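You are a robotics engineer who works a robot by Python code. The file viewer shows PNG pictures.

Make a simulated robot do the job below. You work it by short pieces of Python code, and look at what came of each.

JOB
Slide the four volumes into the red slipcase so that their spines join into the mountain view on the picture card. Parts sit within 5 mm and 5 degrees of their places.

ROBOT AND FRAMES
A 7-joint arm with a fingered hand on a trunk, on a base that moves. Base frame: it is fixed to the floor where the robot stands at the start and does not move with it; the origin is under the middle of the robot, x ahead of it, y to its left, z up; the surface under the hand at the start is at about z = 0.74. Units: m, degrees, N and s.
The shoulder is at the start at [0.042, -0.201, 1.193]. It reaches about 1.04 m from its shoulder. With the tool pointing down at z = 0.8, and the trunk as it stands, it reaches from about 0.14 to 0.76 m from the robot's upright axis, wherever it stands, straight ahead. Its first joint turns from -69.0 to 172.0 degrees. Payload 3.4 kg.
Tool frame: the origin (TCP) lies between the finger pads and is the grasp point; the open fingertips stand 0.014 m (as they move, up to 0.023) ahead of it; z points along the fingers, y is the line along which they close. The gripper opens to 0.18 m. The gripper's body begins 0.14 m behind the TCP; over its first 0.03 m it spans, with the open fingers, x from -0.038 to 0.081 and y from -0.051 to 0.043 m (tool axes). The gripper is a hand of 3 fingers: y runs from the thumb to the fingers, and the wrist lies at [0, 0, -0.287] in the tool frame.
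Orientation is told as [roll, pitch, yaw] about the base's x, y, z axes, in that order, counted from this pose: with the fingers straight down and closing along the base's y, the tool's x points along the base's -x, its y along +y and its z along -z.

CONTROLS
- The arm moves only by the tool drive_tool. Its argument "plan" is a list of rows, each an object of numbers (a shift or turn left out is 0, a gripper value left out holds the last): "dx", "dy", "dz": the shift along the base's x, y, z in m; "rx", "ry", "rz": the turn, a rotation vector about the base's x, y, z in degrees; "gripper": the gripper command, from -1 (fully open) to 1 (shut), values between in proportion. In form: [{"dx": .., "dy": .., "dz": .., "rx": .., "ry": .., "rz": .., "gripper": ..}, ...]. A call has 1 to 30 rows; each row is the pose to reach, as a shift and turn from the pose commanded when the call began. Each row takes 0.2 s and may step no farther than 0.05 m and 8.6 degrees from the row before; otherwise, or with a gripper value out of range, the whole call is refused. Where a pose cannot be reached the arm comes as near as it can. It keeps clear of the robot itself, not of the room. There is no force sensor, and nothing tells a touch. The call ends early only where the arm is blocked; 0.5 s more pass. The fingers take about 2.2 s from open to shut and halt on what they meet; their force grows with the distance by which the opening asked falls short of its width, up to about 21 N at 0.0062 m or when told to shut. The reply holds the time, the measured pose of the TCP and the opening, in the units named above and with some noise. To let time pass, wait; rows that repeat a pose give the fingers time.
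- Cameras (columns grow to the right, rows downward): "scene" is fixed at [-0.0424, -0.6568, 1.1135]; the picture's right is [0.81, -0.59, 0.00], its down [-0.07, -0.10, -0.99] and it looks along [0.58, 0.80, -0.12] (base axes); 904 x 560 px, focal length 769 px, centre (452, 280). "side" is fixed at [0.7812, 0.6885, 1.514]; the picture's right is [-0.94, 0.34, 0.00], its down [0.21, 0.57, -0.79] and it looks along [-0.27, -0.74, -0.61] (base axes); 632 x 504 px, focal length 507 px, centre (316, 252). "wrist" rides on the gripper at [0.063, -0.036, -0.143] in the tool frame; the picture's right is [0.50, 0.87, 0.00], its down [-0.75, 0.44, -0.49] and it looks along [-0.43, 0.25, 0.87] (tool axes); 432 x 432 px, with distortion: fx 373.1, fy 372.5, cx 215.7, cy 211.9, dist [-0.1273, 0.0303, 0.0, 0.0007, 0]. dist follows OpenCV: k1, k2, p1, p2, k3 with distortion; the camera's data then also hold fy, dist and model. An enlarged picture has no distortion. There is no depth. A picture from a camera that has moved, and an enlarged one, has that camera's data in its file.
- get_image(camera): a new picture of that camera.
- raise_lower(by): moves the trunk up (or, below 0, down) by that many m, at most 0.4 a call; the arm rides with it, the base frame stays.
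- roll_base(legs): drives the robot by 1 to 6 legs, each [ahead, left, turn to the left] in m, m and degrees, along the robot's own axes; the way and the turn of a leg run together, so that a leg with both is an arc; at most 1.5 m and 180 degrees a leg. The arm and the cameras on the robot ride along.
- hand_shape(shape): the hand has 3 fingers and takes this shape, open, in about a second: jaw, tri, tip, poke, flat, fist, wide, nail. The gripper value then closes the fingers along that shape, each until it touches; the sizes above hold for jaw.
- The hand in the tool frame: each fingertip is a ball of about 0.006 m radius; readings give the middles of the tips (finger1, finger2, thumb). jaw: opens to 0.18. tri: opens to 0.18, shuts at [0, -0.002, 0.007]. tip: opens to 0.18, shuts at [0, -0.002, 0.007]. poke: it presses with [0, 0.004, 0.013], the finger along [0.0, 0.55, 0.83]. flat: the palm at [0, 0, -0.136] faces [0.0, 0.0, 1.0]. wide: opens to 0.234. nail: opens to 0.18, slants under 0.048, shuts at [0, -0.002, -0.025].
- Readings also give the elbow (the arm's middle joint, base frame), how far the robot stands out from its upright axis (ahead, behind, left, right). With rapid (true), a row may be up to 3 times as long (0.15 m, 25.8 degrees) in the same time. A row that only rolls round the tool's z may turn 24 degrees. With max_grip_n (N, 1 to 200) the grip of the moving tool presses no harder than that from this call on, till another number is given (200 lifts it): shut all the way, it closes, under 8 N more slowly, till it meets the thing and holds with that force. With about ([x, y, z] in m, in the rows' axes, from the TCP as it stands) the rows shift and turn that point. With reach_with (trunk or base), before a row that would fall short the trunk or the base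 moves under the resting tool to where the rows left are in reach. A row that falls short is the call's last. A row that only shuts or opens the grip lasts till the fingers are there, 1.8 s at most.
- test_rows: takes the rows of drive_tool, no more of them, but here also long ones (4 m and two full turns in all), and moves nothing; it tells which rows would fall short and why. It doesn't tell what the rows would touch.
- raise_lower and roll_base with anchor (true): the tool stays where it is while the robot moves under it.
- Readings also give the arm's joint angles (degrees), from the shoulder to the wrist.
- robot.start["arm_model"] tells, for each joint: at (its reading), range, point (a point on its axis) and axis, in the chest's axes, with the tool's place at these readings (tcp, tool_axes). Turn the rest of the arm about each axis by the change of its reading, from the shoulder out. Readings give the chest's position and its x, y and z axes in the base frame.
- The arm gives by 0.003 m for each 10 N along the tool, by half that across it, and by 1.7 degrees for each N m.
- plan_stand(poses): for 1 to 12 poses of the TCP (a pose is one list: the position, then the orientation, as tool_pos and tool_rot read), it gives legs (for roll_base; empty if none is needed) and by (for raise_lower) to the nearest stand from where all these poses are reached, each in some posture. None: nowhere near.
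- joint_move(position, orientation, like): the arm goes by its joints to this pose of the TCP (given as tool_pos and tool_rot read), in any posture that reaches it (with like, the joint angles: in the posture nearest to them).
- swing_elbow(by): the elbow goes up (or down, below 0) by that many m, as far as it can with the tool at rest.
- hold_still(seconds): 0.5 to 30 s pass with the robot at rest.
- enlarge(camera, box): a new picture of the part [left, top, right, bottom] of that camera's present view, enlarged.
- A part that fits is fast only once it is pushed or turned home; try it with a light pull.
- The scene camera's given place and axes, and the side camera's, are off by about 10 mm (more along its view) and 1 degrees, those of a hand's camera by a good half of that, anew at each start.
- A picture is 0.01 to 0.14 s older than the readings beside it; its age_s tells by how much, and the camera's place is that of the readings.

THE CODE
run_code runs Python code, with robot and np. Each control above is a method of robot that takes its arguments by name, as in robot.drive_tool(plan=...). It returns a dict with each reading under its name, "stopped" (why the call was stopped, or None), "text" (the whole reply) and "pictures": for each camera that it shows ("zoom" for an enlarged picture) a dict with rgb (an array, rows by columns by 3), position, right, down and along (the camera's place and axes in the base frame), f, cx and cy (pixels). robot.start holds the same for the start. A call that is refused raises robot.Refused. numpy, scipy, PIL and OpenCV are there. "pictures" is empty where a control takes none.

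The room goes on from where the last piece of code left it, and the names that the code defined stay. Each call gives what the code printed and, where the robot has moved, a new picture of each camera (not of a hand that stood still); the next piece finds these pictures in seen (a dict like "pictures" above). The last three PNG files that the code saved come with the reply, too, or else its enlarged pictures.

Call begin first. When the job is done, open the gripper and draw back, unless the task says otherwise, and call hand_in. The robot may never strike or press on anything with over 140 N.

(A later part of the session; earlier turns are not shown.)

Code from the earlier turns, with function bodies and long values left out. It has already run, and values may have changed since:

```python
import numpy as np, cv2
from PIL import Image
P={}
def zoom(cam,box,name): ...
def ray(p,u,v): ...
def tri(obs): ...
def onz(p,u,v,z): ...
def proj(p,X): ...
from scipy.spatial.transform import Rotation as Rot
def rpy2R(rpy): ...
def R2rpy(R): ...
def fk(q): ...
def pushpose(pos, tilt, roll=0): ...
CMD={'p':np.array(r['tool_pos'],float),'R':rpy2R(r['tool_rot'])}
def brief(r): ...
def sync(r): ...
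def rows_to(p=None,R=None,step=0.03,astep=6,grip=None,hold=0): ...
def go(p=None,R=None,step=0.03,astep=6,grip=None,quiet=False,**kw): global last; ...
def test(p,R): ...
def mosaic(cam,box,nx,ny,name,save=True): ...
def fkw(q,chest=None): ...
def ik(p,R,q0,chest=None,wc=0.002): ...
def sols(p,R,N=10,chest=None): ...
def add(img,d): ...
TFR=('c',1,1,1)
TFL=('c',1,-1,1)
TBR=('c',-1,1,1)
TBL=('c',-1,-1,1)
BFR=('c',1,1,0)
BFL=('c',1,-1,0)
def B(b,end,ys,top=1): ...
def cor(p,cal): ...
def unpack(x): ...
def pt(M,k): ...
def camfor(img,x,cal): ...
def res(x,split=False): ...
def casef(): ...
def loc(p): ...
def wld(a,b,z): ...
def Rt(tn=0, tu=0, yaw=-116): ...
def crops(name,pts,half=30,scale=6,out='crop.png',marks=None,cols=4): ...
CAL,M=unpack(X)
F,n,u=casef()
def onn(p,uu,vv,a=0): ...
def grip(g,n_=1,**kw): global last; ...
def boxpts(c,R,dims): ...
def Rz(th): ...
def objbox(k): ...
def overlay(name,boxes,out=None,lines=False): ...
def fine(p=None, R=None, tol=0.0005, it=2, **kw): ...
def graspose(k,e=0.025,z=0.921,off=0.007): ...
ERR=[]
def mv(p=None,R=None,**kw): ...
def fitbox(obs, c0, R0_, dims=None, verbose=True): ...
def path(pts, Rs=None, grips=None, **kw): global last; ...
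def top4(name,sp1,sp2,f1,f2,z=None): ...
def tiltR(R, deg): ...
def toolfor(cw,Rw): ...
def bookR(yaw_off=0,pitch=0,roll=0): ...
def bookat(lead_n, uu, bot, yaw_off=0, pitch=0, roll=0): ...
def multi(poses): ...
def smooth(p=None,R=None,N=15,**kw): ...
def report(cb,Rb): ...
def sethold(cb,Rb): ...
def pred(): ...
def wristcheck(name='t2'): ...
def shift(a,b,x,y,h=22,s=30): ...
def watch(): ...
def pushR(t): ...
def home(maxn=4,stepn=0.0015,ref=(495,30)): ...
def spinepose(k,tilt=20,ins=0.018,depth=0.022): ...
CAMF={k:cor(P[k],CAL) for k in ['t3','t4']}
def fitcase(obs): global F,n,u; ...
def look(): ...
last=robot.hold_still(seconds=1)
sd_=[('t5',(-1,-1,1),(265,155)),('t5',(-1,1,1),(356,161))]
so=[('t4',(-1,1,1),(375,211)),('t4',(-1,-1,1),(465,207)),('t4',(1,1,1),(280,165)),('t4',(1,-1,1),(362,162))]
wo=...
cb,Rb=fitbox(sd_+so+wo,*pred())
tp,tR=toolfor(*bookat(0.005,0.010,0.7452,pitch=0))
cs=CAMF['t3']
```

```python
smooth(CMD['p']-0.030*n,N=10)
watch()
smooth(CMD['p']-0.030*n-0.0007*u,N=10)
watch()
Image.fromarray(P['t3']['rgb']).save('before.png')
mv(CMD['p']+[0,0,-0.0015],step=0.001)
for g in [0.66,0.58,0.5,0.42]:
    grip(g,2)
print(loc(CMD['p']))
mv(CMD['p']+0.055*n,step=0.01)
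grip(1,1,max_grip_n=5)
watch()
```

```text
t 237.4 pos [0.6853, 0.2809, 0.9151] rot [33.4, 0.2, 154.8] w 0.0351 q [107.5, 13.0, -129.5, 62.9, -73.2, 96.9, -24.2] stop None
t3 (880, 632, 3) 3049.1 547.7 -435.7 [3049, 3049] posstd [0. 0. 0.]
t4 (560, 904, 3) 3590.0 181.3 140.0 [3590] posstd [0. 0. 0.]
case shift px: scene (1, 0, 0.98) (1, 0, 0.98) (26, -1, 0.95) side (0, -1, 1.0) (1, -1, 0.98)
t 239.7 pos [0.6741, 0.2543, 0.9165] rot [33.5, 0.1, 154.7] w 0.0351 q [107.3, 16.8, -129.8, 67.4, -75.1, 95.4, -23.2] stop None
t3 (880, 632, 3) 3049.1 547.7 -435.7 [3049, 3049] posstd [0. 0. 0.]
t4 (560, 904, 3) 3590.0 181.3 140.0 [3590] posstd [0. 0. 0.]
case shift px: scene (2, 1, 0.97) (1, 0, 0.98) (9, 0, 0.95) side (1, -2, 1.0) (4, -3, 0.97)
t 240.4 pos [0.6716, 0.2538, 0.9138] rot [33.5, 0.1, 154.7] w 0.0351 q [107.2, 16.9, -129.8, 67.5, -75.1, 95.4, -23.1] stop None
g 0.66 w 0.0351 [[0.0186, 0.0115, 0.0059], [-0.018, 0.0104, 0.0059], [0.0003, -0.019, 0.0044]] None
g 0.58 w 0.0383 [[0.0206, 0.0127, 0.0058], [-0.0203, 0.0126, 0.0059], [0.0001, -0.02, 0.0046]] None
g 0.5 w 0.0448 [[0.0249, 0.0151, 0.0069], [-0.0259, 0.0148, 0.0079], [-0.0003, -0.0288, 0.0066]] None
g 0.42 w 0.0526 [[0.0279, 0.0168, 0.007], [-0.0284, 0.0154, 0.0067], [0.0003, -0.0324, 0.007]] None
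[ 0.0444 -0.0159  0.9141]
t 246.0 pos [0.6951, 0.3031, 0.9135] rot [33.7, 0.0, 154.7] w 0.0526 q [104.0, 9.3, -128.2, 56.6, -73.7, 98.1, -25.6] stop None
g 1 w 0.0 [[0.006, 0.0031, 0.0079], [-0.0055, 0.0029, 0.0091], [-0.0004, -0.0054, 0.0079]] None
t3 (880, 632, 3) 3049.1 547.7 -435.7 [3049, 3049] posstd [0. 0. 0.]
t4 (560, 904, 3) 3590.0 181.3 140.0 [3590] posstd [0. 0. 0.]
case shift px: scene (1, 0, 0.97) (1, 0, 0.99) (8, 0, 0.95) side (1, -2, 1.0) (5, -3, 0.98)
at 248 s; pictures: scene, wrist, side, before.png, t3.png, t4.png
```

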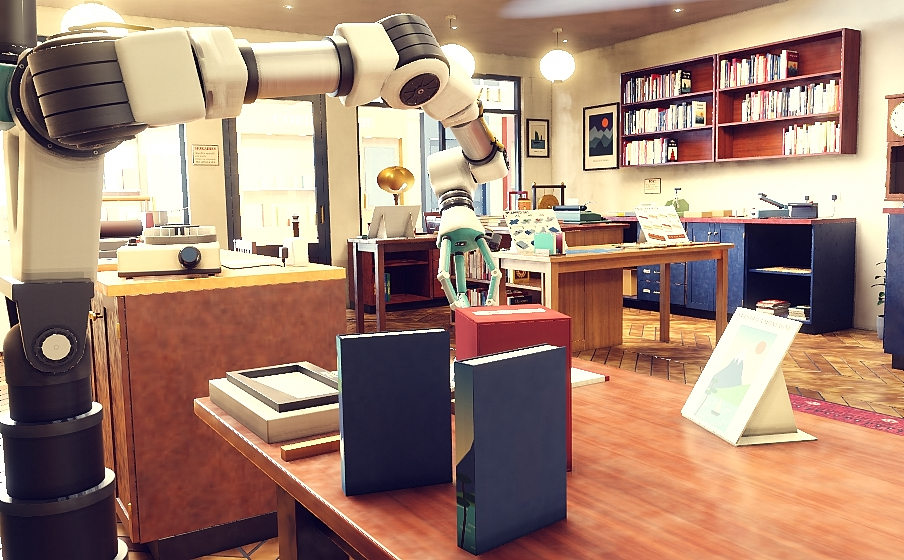

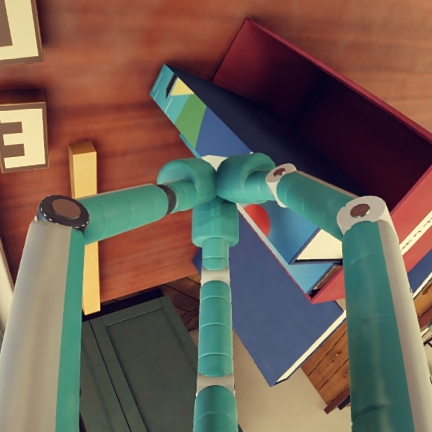

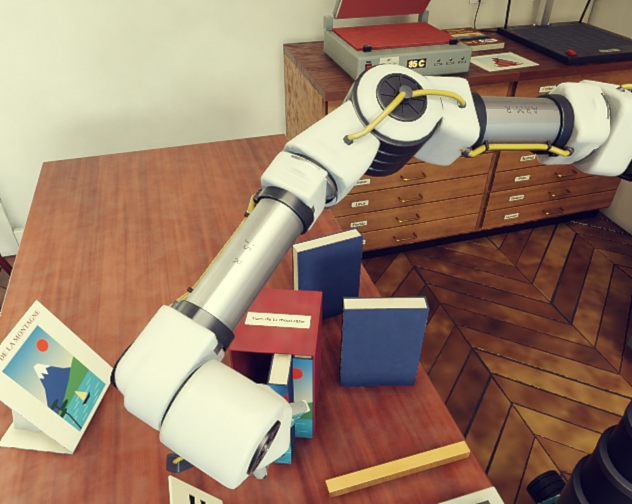

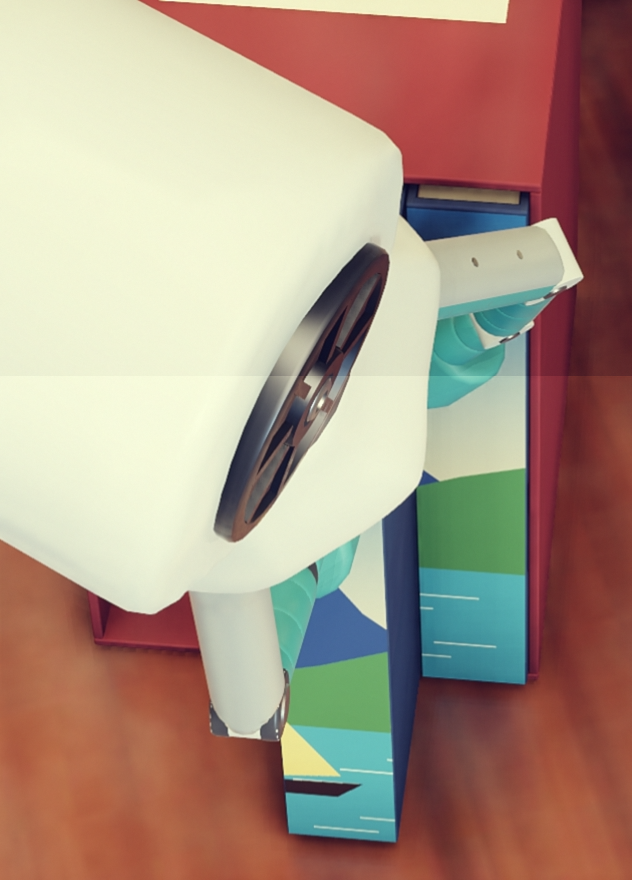

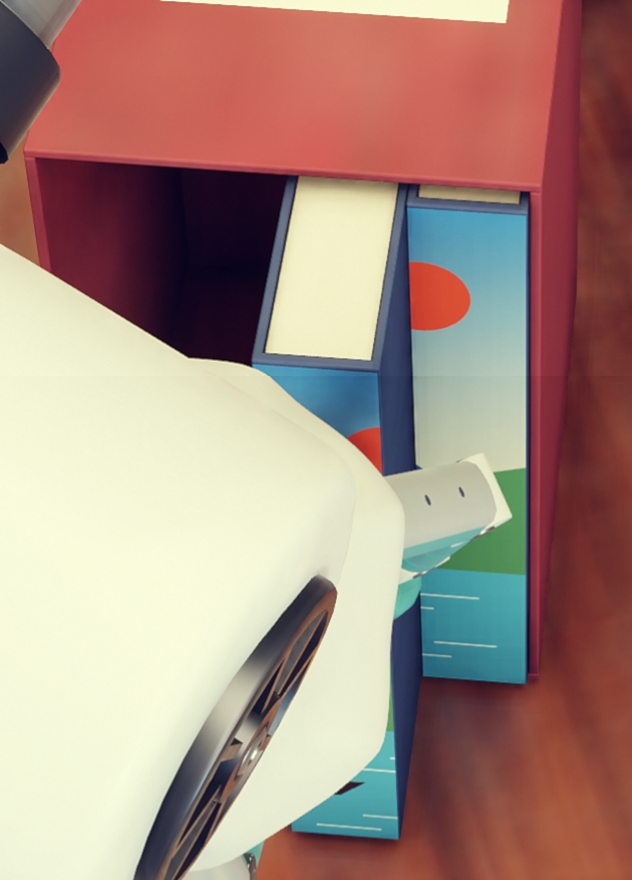

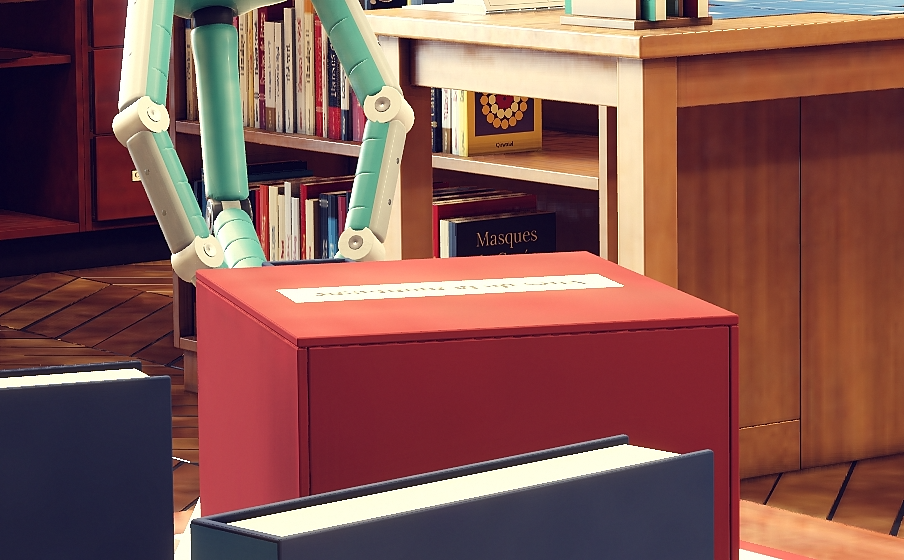

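```python
cs=CAMF['t3']
print([loc(onz(cs,*uv,z)) for uv,z in [((253,364),0.9415),((378,373),0.9415),((293,831),0.743),((399,839),0.743)]])
smooth(wld(0.08,-0.0155,0.82),pushR(36),N=10)
mv(wld(0.020,-0.0165,0.82),step=0.005)
watch()
mosaic('wrist',[0,0,432,432],2,2,'t2')
```

```text
[array([ 0.0529, -0.0022,  0.9415]), array([ 0.0527, -0.0312,  0.9415]), array([ 0.0525, -0.0023,  0.743 ]), array([ 0.0521, -0.0311,  0.743 ])]
t 250.8 pos [0.6881, 0.2861, 0.8204] rot [35.7, 0.0, 154.6] w 0.0 q [94.7, 8.5, -128.6, 52.1, -78.9, 94.3, -24.9] stop None
t 253.8 pos [0.6621, 0.2329, 0.8199] rot [35.6, 0.1, 154.6] w 0.0 q [95.9, 18.0, -126.1, 63.8, -84.3, 93.4, -21.6] stop None
t3 (880, 632, 3) 3049.1 547.7 -435.7 [3049, 3049] posstd [0. 0. 0.]
t4 (560, 904, 3) 3590.0 181.3 140.0 [3590] posstd [0. 0. 0.]
case shift px: scene (2, 1, 0.97) (1, 0, 0.95) (-8, 1, 0.94) side (2, -3, 1.0) (5, -4, 0.97)
t2 (866, 866, 3) 684.5 433.2 424.0 [684, 686, 681, 682] posstd [0. 0. 0.]
at 254 s; pictures: scene, wrist, side, t3.png, t4.png, t2.png
```

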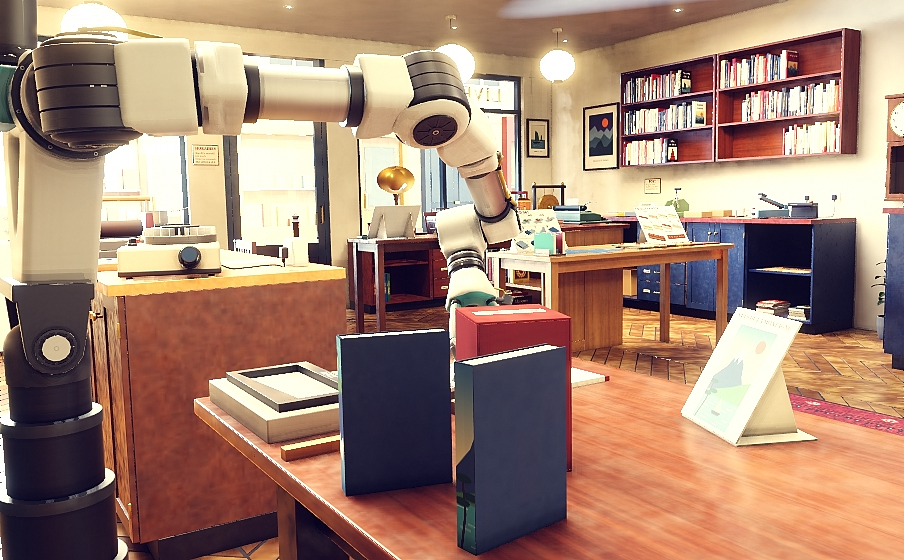

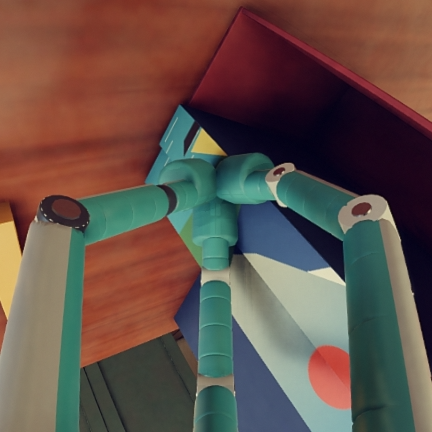

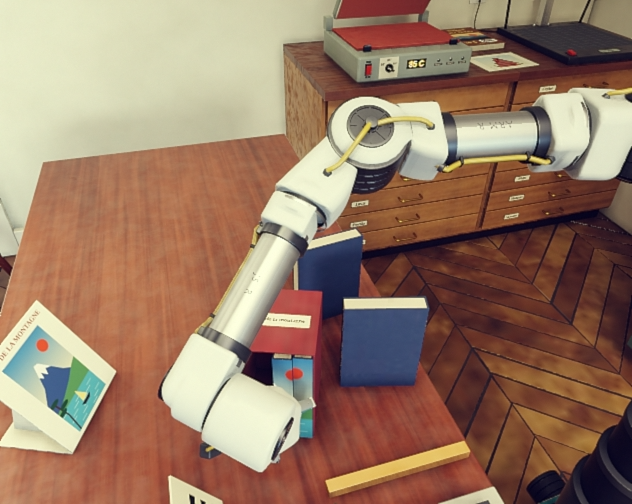

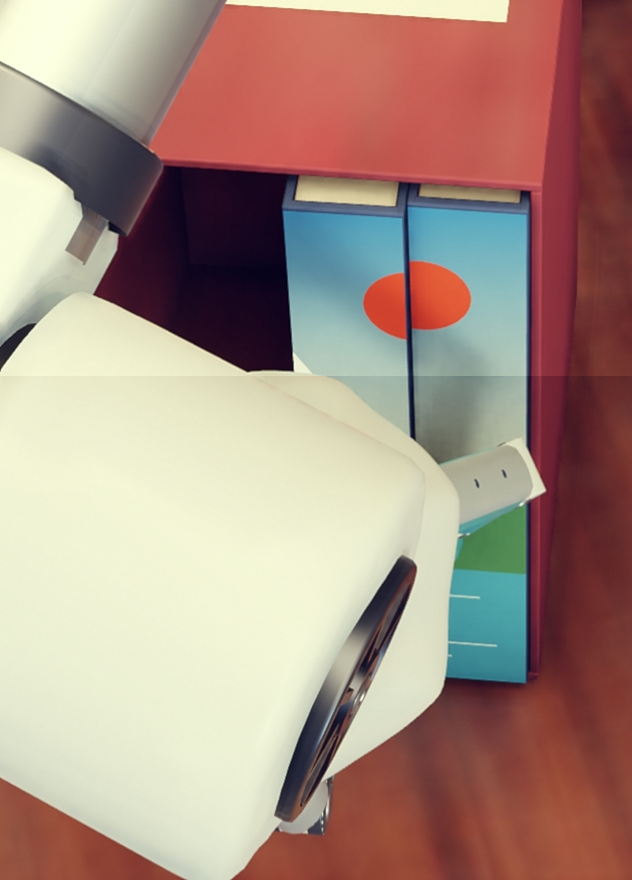

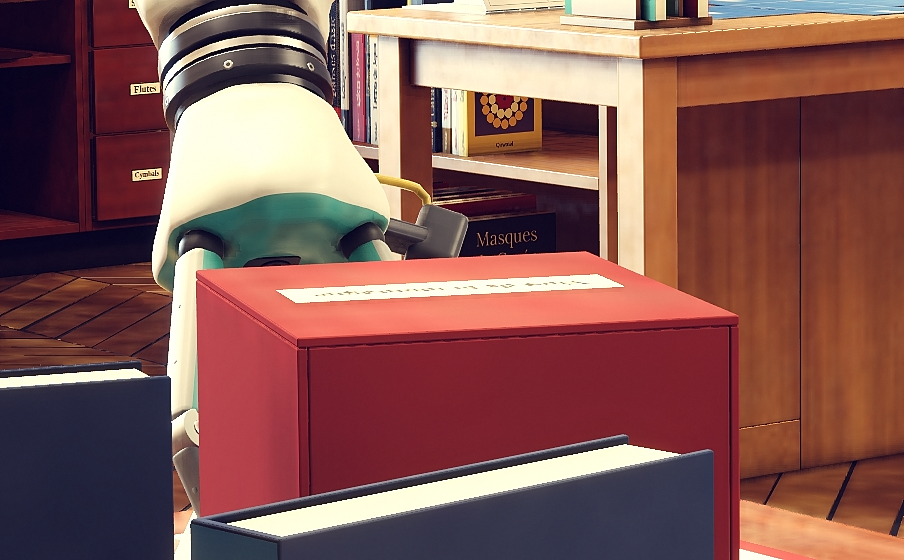

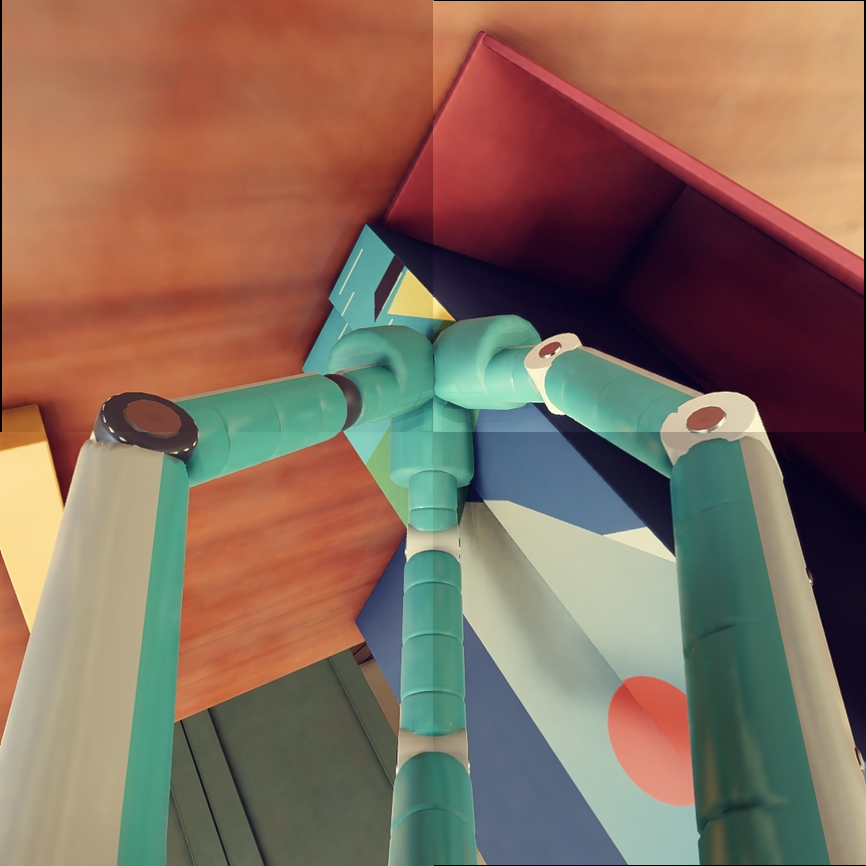

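```python
mv(CMD['p']-0.0037*n,step=0.002)
mv(CMD['p']+0.05*n,step=0.015)
smooth(wld(0.07,-0.02,1.03),pushR(12),N=12)
grip(0.25,1,max_grip_n=200)
gp,gR=spinepose(1,tilt=12,ins=0.0125); print(gp,R2rpy(gR))
print(multi([(gp+[0,0,0.12],gR),(gp,gR)]))
q0=np.array(last['joint angles'])
for q7 in [-160,160]:
    q,e,a=ik(gp,gR,np.r_[105,85,-100,120,-85,90,q7],wc=0.0005); print(q.round(0),e,a)
gp2,gR2=spinepose(2,tilt=12,ins=0.0125); print(multi([(gp2+[0,0,0.12],gR2),(gp2,gR2)]))
q,e,a=ik(gp2,gR2,np.r_[105,85,-100,120,-85,90,-120],wc=0.0005); print(q.round(0),e,a)
```

```text
t 254.5 pos [0.6605, 0.2305, 0.8198] rot [35.6, 0.1, 154.6] w 0.0 q [96.1, 18.5, -126.2, 64.4, -84.4, 93.3, -21.5] stop None
t 256.0 pos [0.6805, 0.2745, 0.8197] rot [35.6, 0.0, 154.6] w 0.0 q [93.8, 11.6, -124.7, 55.3, -83.0, 95.5, -23.5] stop None
t 258.7 pos [0.6802, 0.2787, 1.0296] rot [11.8, -0.1, 155.0] w 0.0 q [113.9, 32.8, -112.0, 78.5, -75.4, 95.0, -23.7] stop None
g 0.25 w 0.0674 [[0.0342, 0.0194, 0.0069], [-0.0344, 0.0199, 0.0087], [0.0001, -0.0398, 0.007]] None
[ 0.4272 -0.044   0.9169] [ 12.       0.     -86.0477]
would fall short: row 1, 2 (row 1: joint 7 at its end (1 is at the shoulder); short by 0.012 m and 3.0 degrees; another posture of the arm reaches the last pose; with reach_with the robot looks for a place from which the rows are in reach)
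fingertips at the last pose, as now bent (base frame): [[0.446, -0.01, 0.914], [0.45, -0.078, 0.913], [0.389, -0.048, 0.901]]
[  60.  113.  -73.  120.  -90.   61. -172.] 0.010320409421935123 3.285871713355471
[ 12. 129. -55. 119. -58.  28. 165.] 4.55625130066585e-06 0.00027600116833671827
would fall short: row 2 (row 2: joint 4 at its end (1 is at the shoulder); short by 0.079 m and 0.0 degrees; the last pose is in reach with the trunk moved by 0.05 m; with reach_with the robot looks for a place from which the rows are in reach)
fingertips at the last pose, as now bent (base frame): [[0.435, 0.202, 0.914], [0.413, 0.137, 0.913], [0.368, 0.188, 0.901]]
[ 143.   83. -147.  144. -103.   79. -101.] 0.005359127284316691 0.9926251383789156
at 260 s; pictures: scene, wrist, side
```

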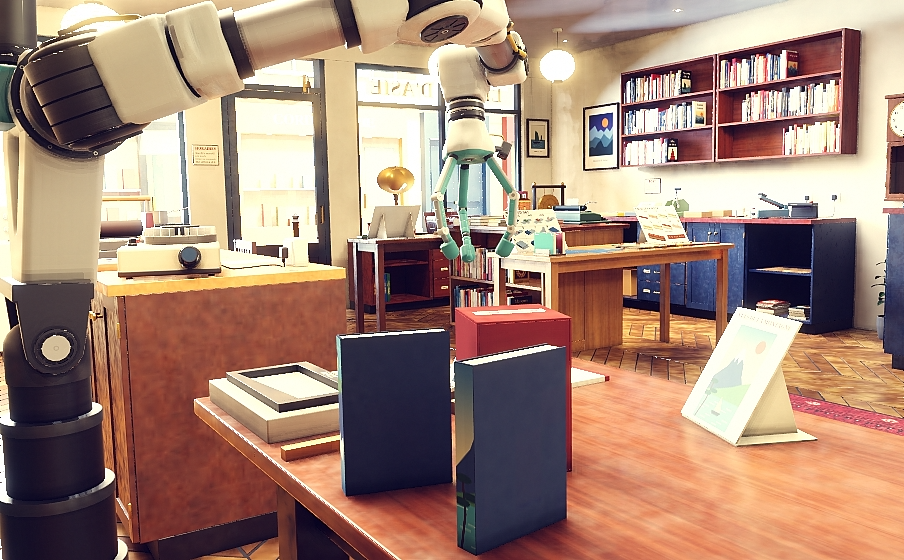

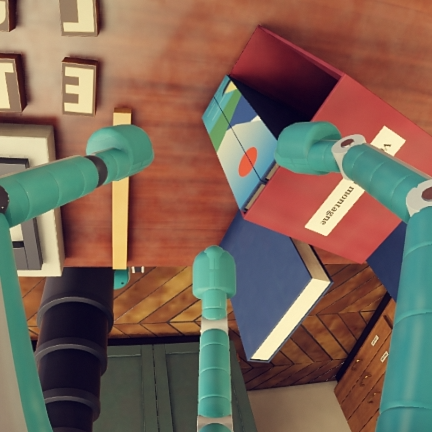

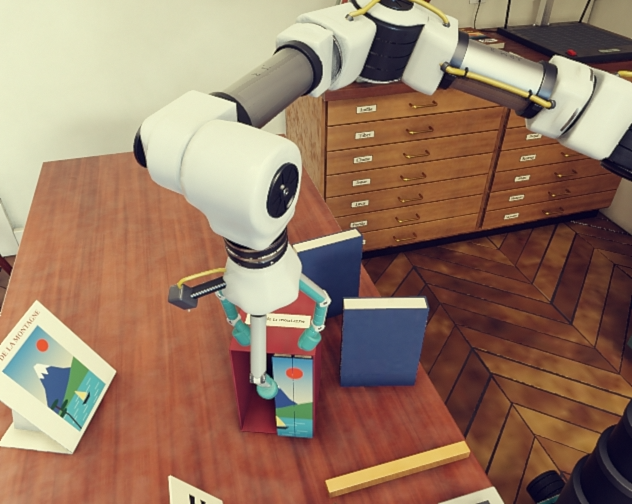

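```python
smooth([0.55,0.12,1.06],tiltR(rpy2R([0,0,200]),8),N=14)
last=robot.roll_base(legs=[[-0.065,-0.13,0]],anchor=True); brief(last); print(last['robot x, y, heading'],np.array(last['tool_pos'])-CMD['p'])
print(multi([(gp+[0,0,0.12],gR),(gp,gR),(gp+[0,0,0.25],gR)]))
```

```text
t 263.0 pos [0.5492, 0.1201, 1.0604] rot [7.4, -0.1, -160.3] w 0.0674 q [123.2, 69.6, -108.4, 110.2, -83.9, 98.9, -71.0] stop None
t 266.7 pos [0.5463, 0.1205, 1.0594] rot [7.4, 0.0, -160.2] w 0.0674 q [119.5, 47.3, -108.4, 100.3, -78.6, 92.7, -59.9] stop None
[0.0396, 0.3277, 0.2] [-0.0037  0.0005 -0.0006]
every row is in reach
fingertips at the last pose, as now bent (base frame): [[0.444, -0.009, 1.164], [0.448, -0.077, 1.162], [0.387, -0.047, 1.152]]
at 267 s; pictures: scene, wrist, side
```

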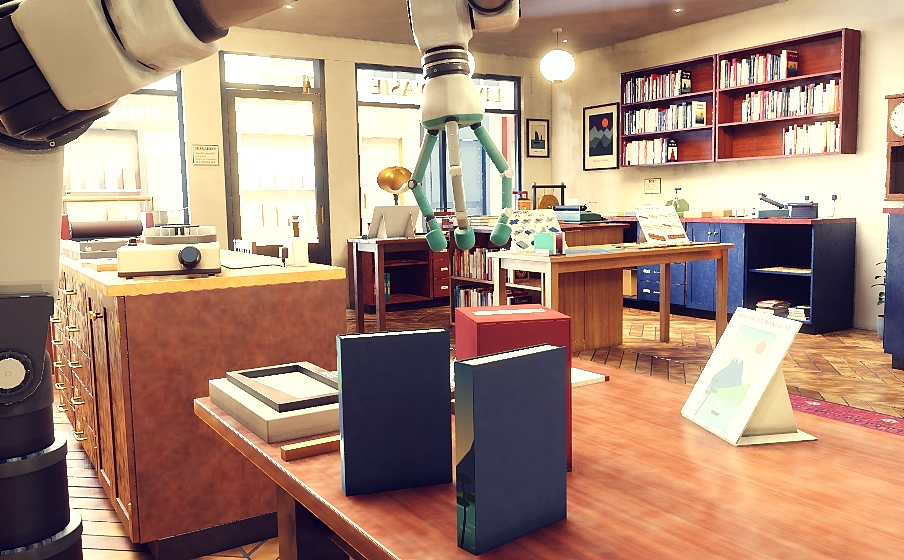

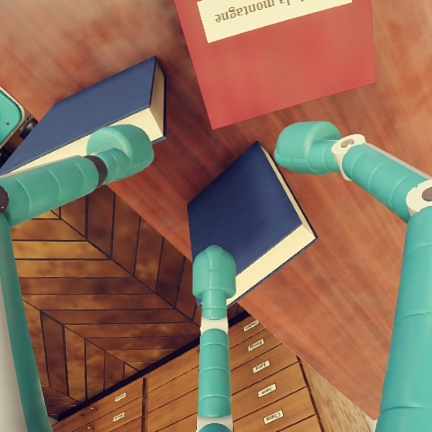

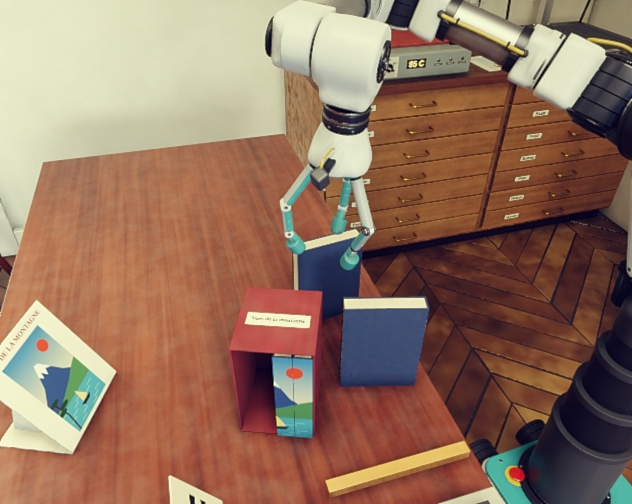

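```python
ERR.clear()
smooth(gp+[0,0,0.12],gR,N=18)
smooth(gp+[0,0,0.08],gR,N=4)
smooth(gp+[0,0,0.06],gR,N=4)
print(np.array(ERR)); CMD['p']=CMD['p']+np.mean(ERR,0)[:3]
smooth(gp+[0,0,0.055],gR,N=3)
mosaic('wrist',[0,0,432,432],2,2,'t2'); overlay('t2',[objbox(k) for k in ['c',1,2]])
watch()
```

```text
t 270.9 pos [0.4245, -0.0439, 1.0358] rot [11.4, 0.3, -86.4] w 0.0674 q [120.7, 91.5, -101.9, 123.2, -87.2, 94.0, -151.6] stop None
t 272.2 pos [0.4249, -0.0445, 0.9949] rot [11.4, 0.3, -86.5] w 0.0674 q [116.5, 93.0, -104.1, 124.5, -90.9, 88.8, -151.7] stop None
t 273.3 pos [0.4244, -0.0432, 0.9748] rot [11.4, 0.3, -86.5] w 0.0674 q [114.4, 93.3, -105.3, 124.8, -92.8, 86.1, -151.7] stop None
[[-0.0027  0.0001 -0.0011  0.2598  0.6185 -0.3508]
 [-0.0023 -0.0005 -0.002   0.2604  0.6182 -0.4508]
 [-0.0028  0.0008 -0.0021  0.2604  0.6182 -0.4508]]
t 274.0 pos [0.4282, -0.0439, 0.9734] rot [11.4, 0.3, -86.5] w 0.0674 q [114.1, 93.0, -105.5, 124.6, -93.0, 85.6, -151.6] stop None
t2 (866, 866, 3) 684.5 433.2 424.0 [684, 686, 681, 682] posstd [0. 0. 0.]
t3 (880, 632, 3) 3049.1 547.7 -435.7 [3049, 3049] posstd [0. 0. 0.]
t4 (560, 904, 3) 3590.0 181.3 140.0 [3590] posstd [0. 0. 0.]
case shift px: scene (2, 1, 0.85) (1, 0, 0.97) (9, 0, 0.95) side (1, -3, 1.0) (5, -4, 0.98)
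at 274 s; pictures: scene, wrist, side, t2.png, t3.png, t4.png
```

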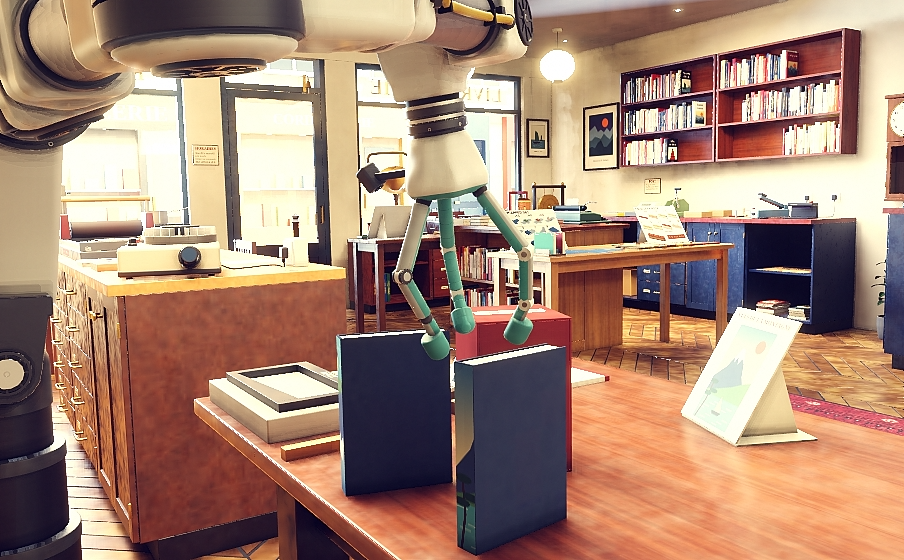

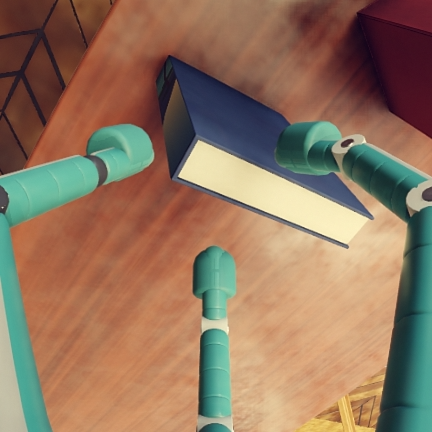

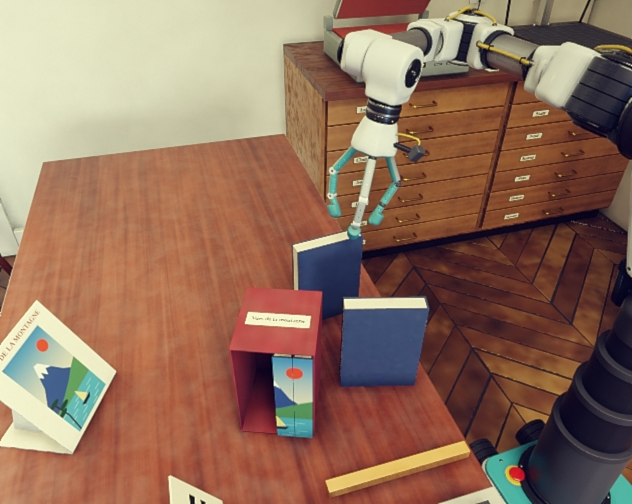

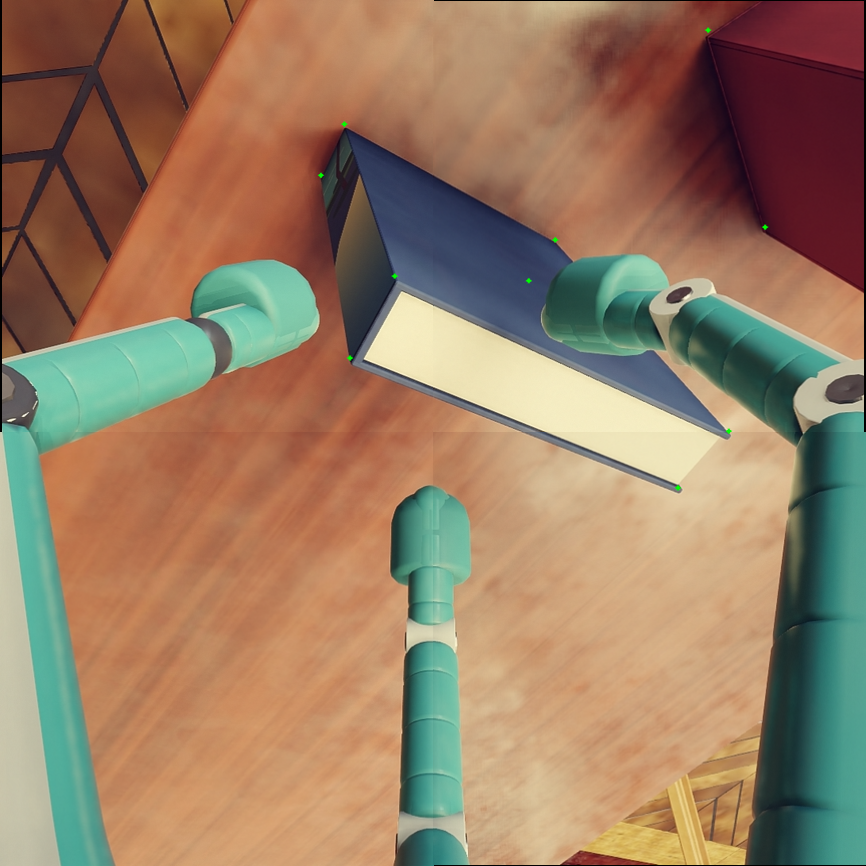

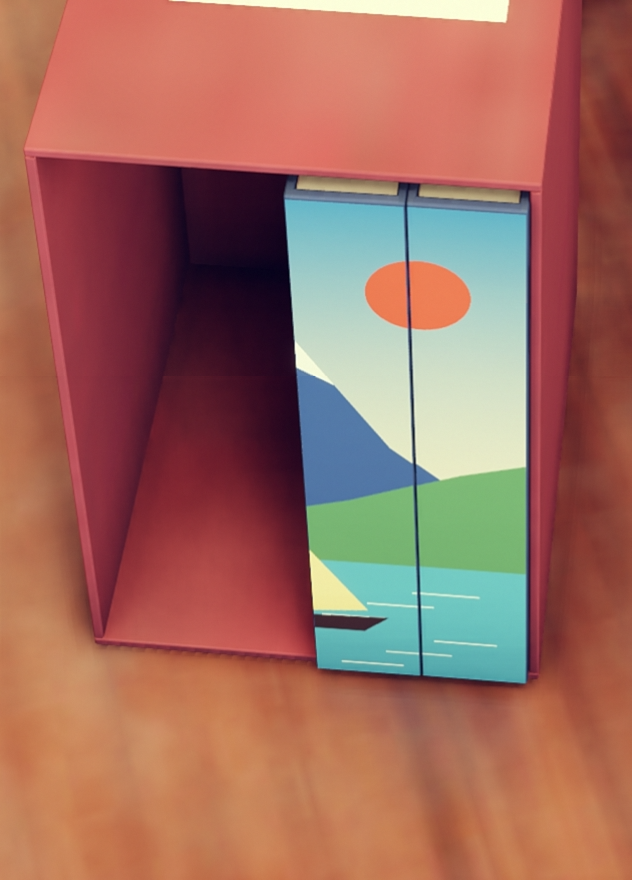

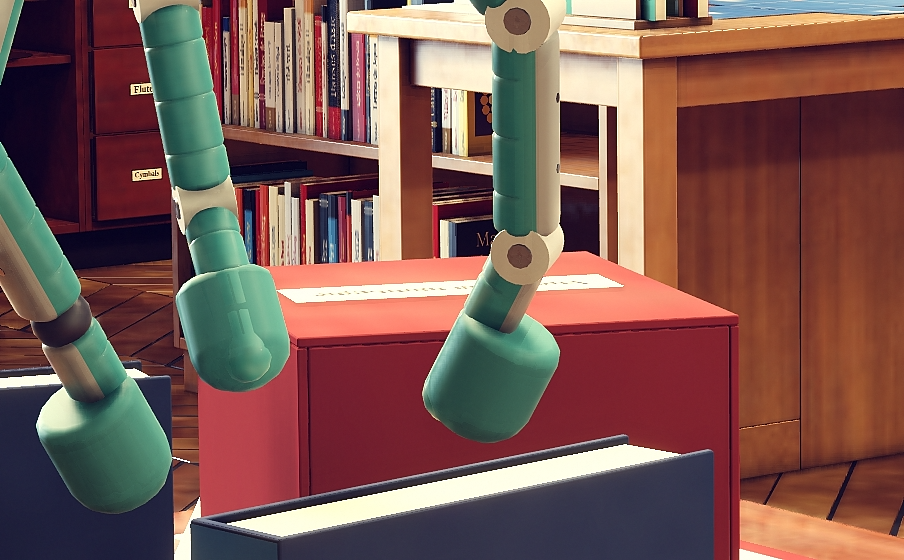

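```python
fitcase({('t3',TFL):(23,151),('t3',TFR):(543,187),('t3',BFL):(95,645),('t3',BFR):(540,680),('t4',TFR):(195,270),('t4',TFL):(588,251),('t4',TBR):(300,339),('t4',TBL):(739,315)})
cs=CAMF['t3']
print('book3',[loc(onz(cs,*uv,z)) for uv,z in [((284,198),0.9415),((317,669),0.743),((527,213),0.9415)]], 'wall in',loc(onz(cs,531,192,0.9452)),loc(onz(cs,36,157,0.9452)))
mv(gp+[-0.0005,-0.001,0],gR,step=0.012)
for g in [0.4,0.5,0.58,0.64,0.72,1]:
    grip(g,2)
smooth(CMD['p']+[0,0,0.025],N=9); print(last['fingertips'])
mosaic('wrist',[0,0,432,432],2,2,'t2')
mosaic('scene',[400,290,640,560],1,1,'t5')
```

```text
case [0.6385 0.1442] 65.23320686641127 moved [-0.0021 -0.0024] 1.1743008628978777 [ 0.7  0.5 -0.9  0.1  0.2 -0.  -1.5 -1.4  0.5  0.2 -4.2  0.  -0.5 -0.7
  0.  -0.2]
book3 [array([ 0.0036, -0.0009,  0.9415]), array([ 0.004 , -0.0009,  0.743 ]), array([ 0.0031, -0.0603,  0.9415])] wall in [-0.0004 -0.061   0.9452] [-0.0007  0.061   0.9452]
t 275.4 pos [0.4262, -0.0448, 0.9198] rot [11.4, 0.3, -86.5] w 0.0674 q [108.2, 93.4, -109.0, 124.7, -98.2, 77.9, -151.2] stop None
g 0.4 w 0.0539 [[0.029, 0.0176, 0.0067], [-0.0287, 0.0173, 0.0071], [-0.0001, -0.0332, 0.0076]] None
g 0.5 w 0.0447 [[0.025, 0.0151, 0.0072], [-0.0248, 0.0145, 0.0072], [0.001, -0.0292, 0.0063]] None
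g 0.58 w 0.0373 [[0.0219, 0.0128, 0.0074], [-0.0203, 0.0118, 0.007], [0.0005, -0.0253, 0.0075]] None
g 0.64 w 0.0322 [[0.0209, 0.011, 0.0078], [-0.02, 0.011, 0.0063], [0.0, -0.0217, 0.007]] None
g 0.72 w 0.0301 [[0.0186, 0.0094, 0.0072], [-0.0177, 0.0082, 0.0056], [-0.0004, -0.0151, 0.005]] None
g 1 w 0.0302 [[0.0186, 0.0094, 0.0072], [-0.0177, 0.0082, 0.0056], [0.0001, -0.0157, 0.0049]] None
t 283.4 pos [0.4271, -0.0447, 0.9425] rot [11.1, 0.3, -86.6] w 0.0289 q [109.4, 93.3, -106.0, 124.7, -95.7, 81.5, -151.5] stop None
[[0.0182, 0.0107, 0.0073], [-0.0181, 0.0086, 0.007], [0.0004, -0.0128, 0.004]]
t2 (866, 866, 3) 684.5 433.2 424.0 [684, 686, 681, 682] posstd [0. 0. 0.]
t5 (560, 904, 3) 1595.6 311.0 -20.7 [1596] posstd [0. 0. 0.]
at 283 s; pictures: scene, wrist, side, t2.png, t5.png
```

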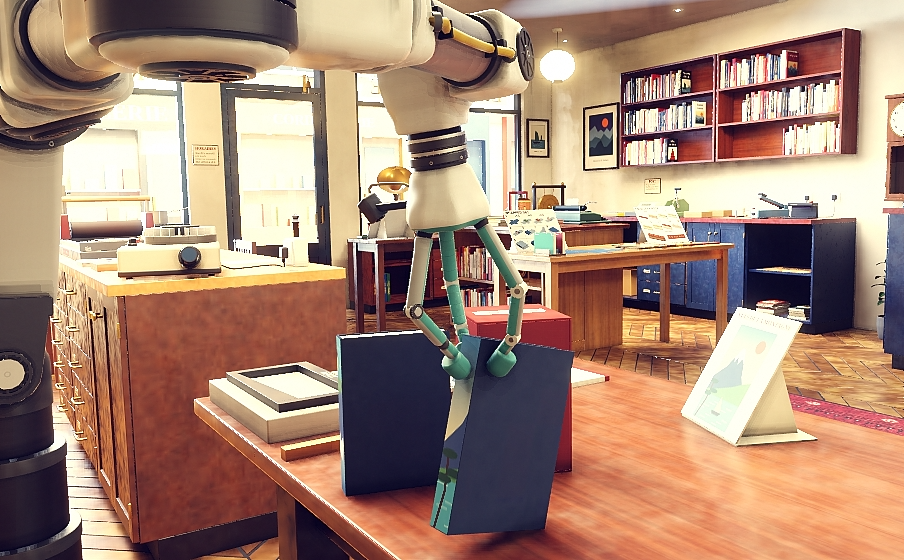

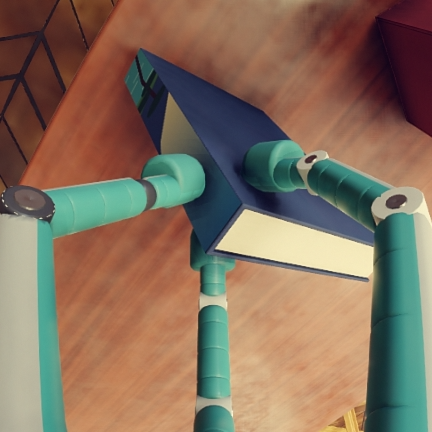

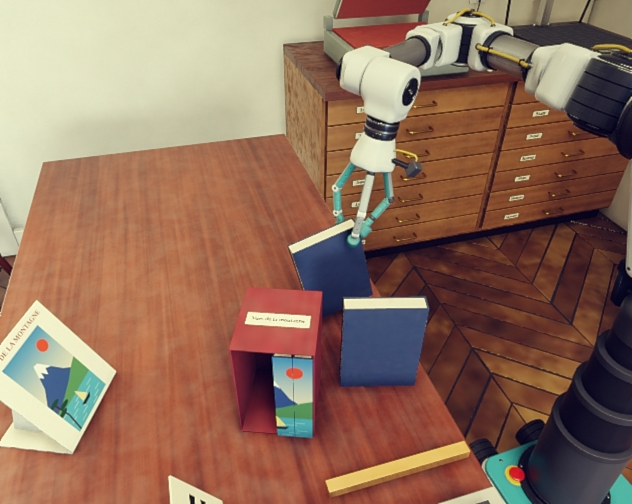

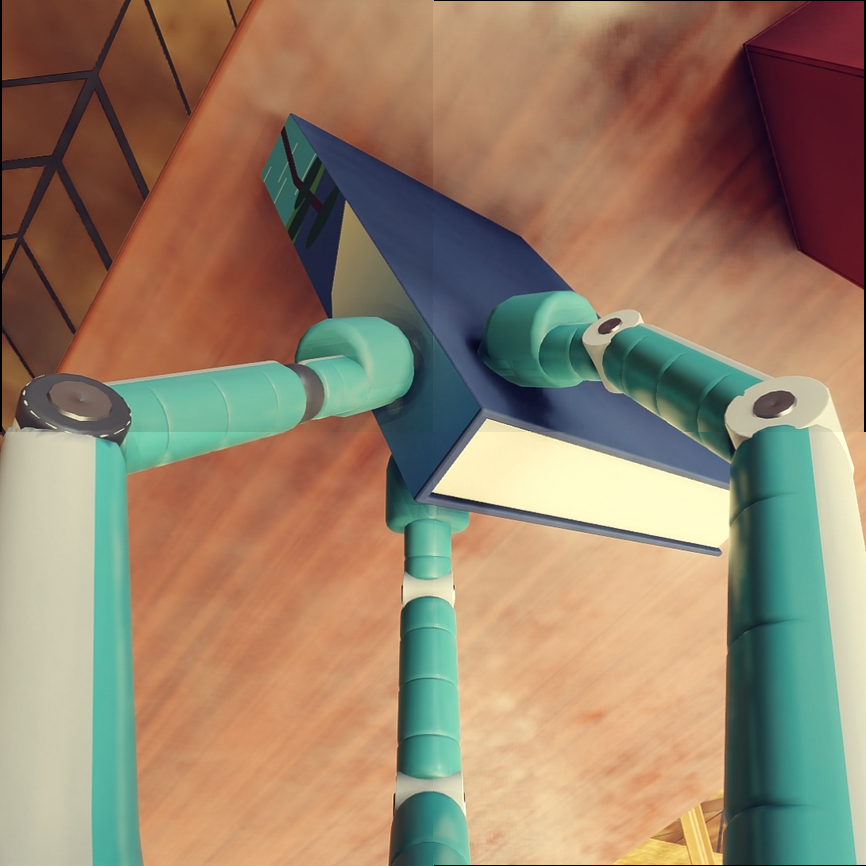

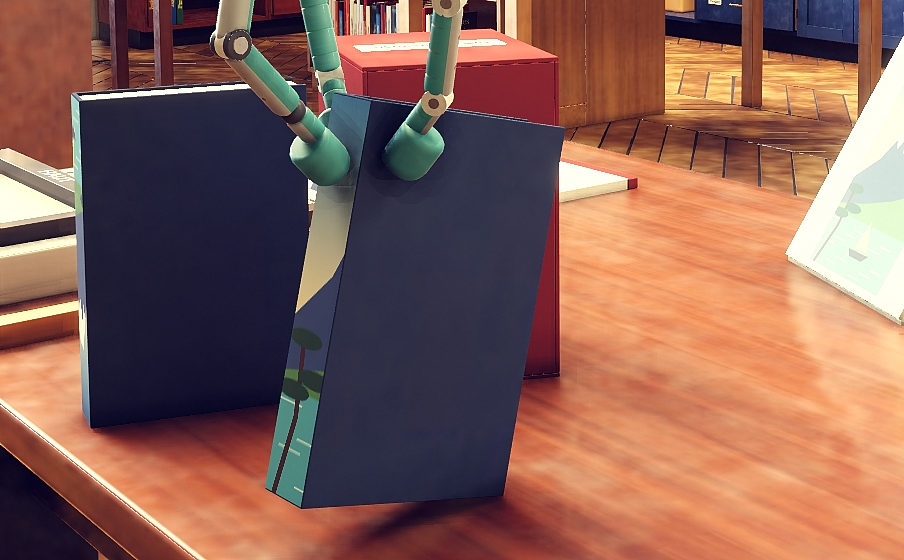

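```python
wo=[('t2',(1,-1,1),(483,406)),('t2',(1,1,1),(416,501)),('t2',(1,-1,-1),(291,113)),('t2',(1,1,-1),(261,175)),('t2',(-1,1,1),(721,556)),('t2',(-1,-1,-1),(521,235))]
so=[('t5',(1,1,1),(370,98)),('t5',(1,-1,1),(333,93)),('t5',(1,1,-1),(302,508)),('t5',(1,-1,-1),(265,488)),('t5',(-1,1,1),(565,128)),('t5',(-1,1,-1),(503,496))]
cb,Rb=fitbox(wo+so,np.array([0.48,-0.04,0.85]),Rz(M[1][2])); bp=boxpts(cb,Rb,M['bd']); print(bp); 
e=Rot.from_matrix(Rb).as_euler('ZYX',degrees=True)
piv=(bp[5]+bp[7])/2; axis=Rb[:,1]
dz=M['z']-piv[2]; print('corner above table',-dz)
p0=CMD['p']+[0,0,min(0,dz)]; piv=piv+[0,0,min(0,dz)]
pts=[p0]+[piv+Rot.from_rotvec(axis*np.radians(a)).apply(p0-piv) for a in np.linspace(0,-e[1],15)[1:]]
print(pts[-1],gp)
```

```text
centre [ 0.4708 -0.0425  0.8532] yaw,pitch,roll [-178.111   -13.6568   -0.4751] res [-0.2  0.3  0.1 -4.  -0.9  0.2  0.4 -0.4 -1.1 -3.5 -0.1  1.5  1.8  0.9
  1.5 -2.  -0.5 -0.8  1.  -0.5 -0.5 -0.7 -0.  -1.3]
[[ 0.4272 -0.0592  0.9659]
 [ 0.3803 -0.0591  0.773 ]
 [ 0.4263 -0.0304  0.9662]
 [ 0.3794 -0.0303  0.7733]
 [ 0.5622 -0.0548  0.9331]
 [ 0.5153 -0.0547  0.7402]
 [ 0.5613 -0.026   0.9334]
 [ 0.5144 -0.0259  0.7404]]
corner above table -5.2957271675535544e-05
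[ 0.3816 -0.0462  0.9154] [ 0.4272 -0.044   0.9169]
at 283 s; pictures: none, as the robot has not moved
```

```python
print(multi([(pts[-1],CMD['R'])]))
path(pts)
mosaic('scene',[400,290,640,560],1,1,'t5')
for g in [0.66,0.58,0.5,0.4,0.25]:
    grip(g,2)
mosaic('wrist',[0,0,432,432],2,2,'t2')
```

```text
every row is in reach
fingertips at the last pose, as now bent (base frame): [[0.393, -0.028, 0.912], [0.393, -0.064, 0.912], [0.371, -0.047, 0.91]]
t 287.0 pos [0.3836, -0.0457, 0.9175] rot [11.6, 0.2, -86.5] w 0.0269 q [106.2, 100.4, -106.5, 131.0, -99.4, 79.2, -151.8] stop None
t5 (560, 904, 3) 1595.6 311.0 -20.7 [1596] posstd [0. 0. 0.]
g 0.66 w 0.0298 [[0.0211, 0.0107, 0.0072], [-0.0213, 0.0101, 0.0075], [0.0001, -0.0144, 0.0063]] None
g 0.58 w 0.0386 [[0.0217, 0.0131, 0.0067], [-0.0223, 0.0114, 0.0069], [0.0001, -0.024, 0.0071]] None
g 0.5 w 0.0456 [[0.0244, 0.0134, 0.007], [-0.0254, 0.0142, 0.0071], [0.0003, -0.0291, 0.007]] None
g 0.4 w 0.0545 [[0.0294, 0.0161, 0.008], [-0.029, 0.0172, 0.0065], [0.0005, -0.0338, 0.0073]] None
g 0.25 w 0.0674 [[0.0335, 0.0202, 0.0062], [-0.0336, 0.02, 0.007], [0.0002, -0.0399, 0.0071]] None
t2 (866, 866, 3) 684.5 433.2 424.0 [684, 686, 681, 682] posstd [0. 0. 0.]
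at 291 s; pictures: scene, wrist, side, t5.png, t2.png
```

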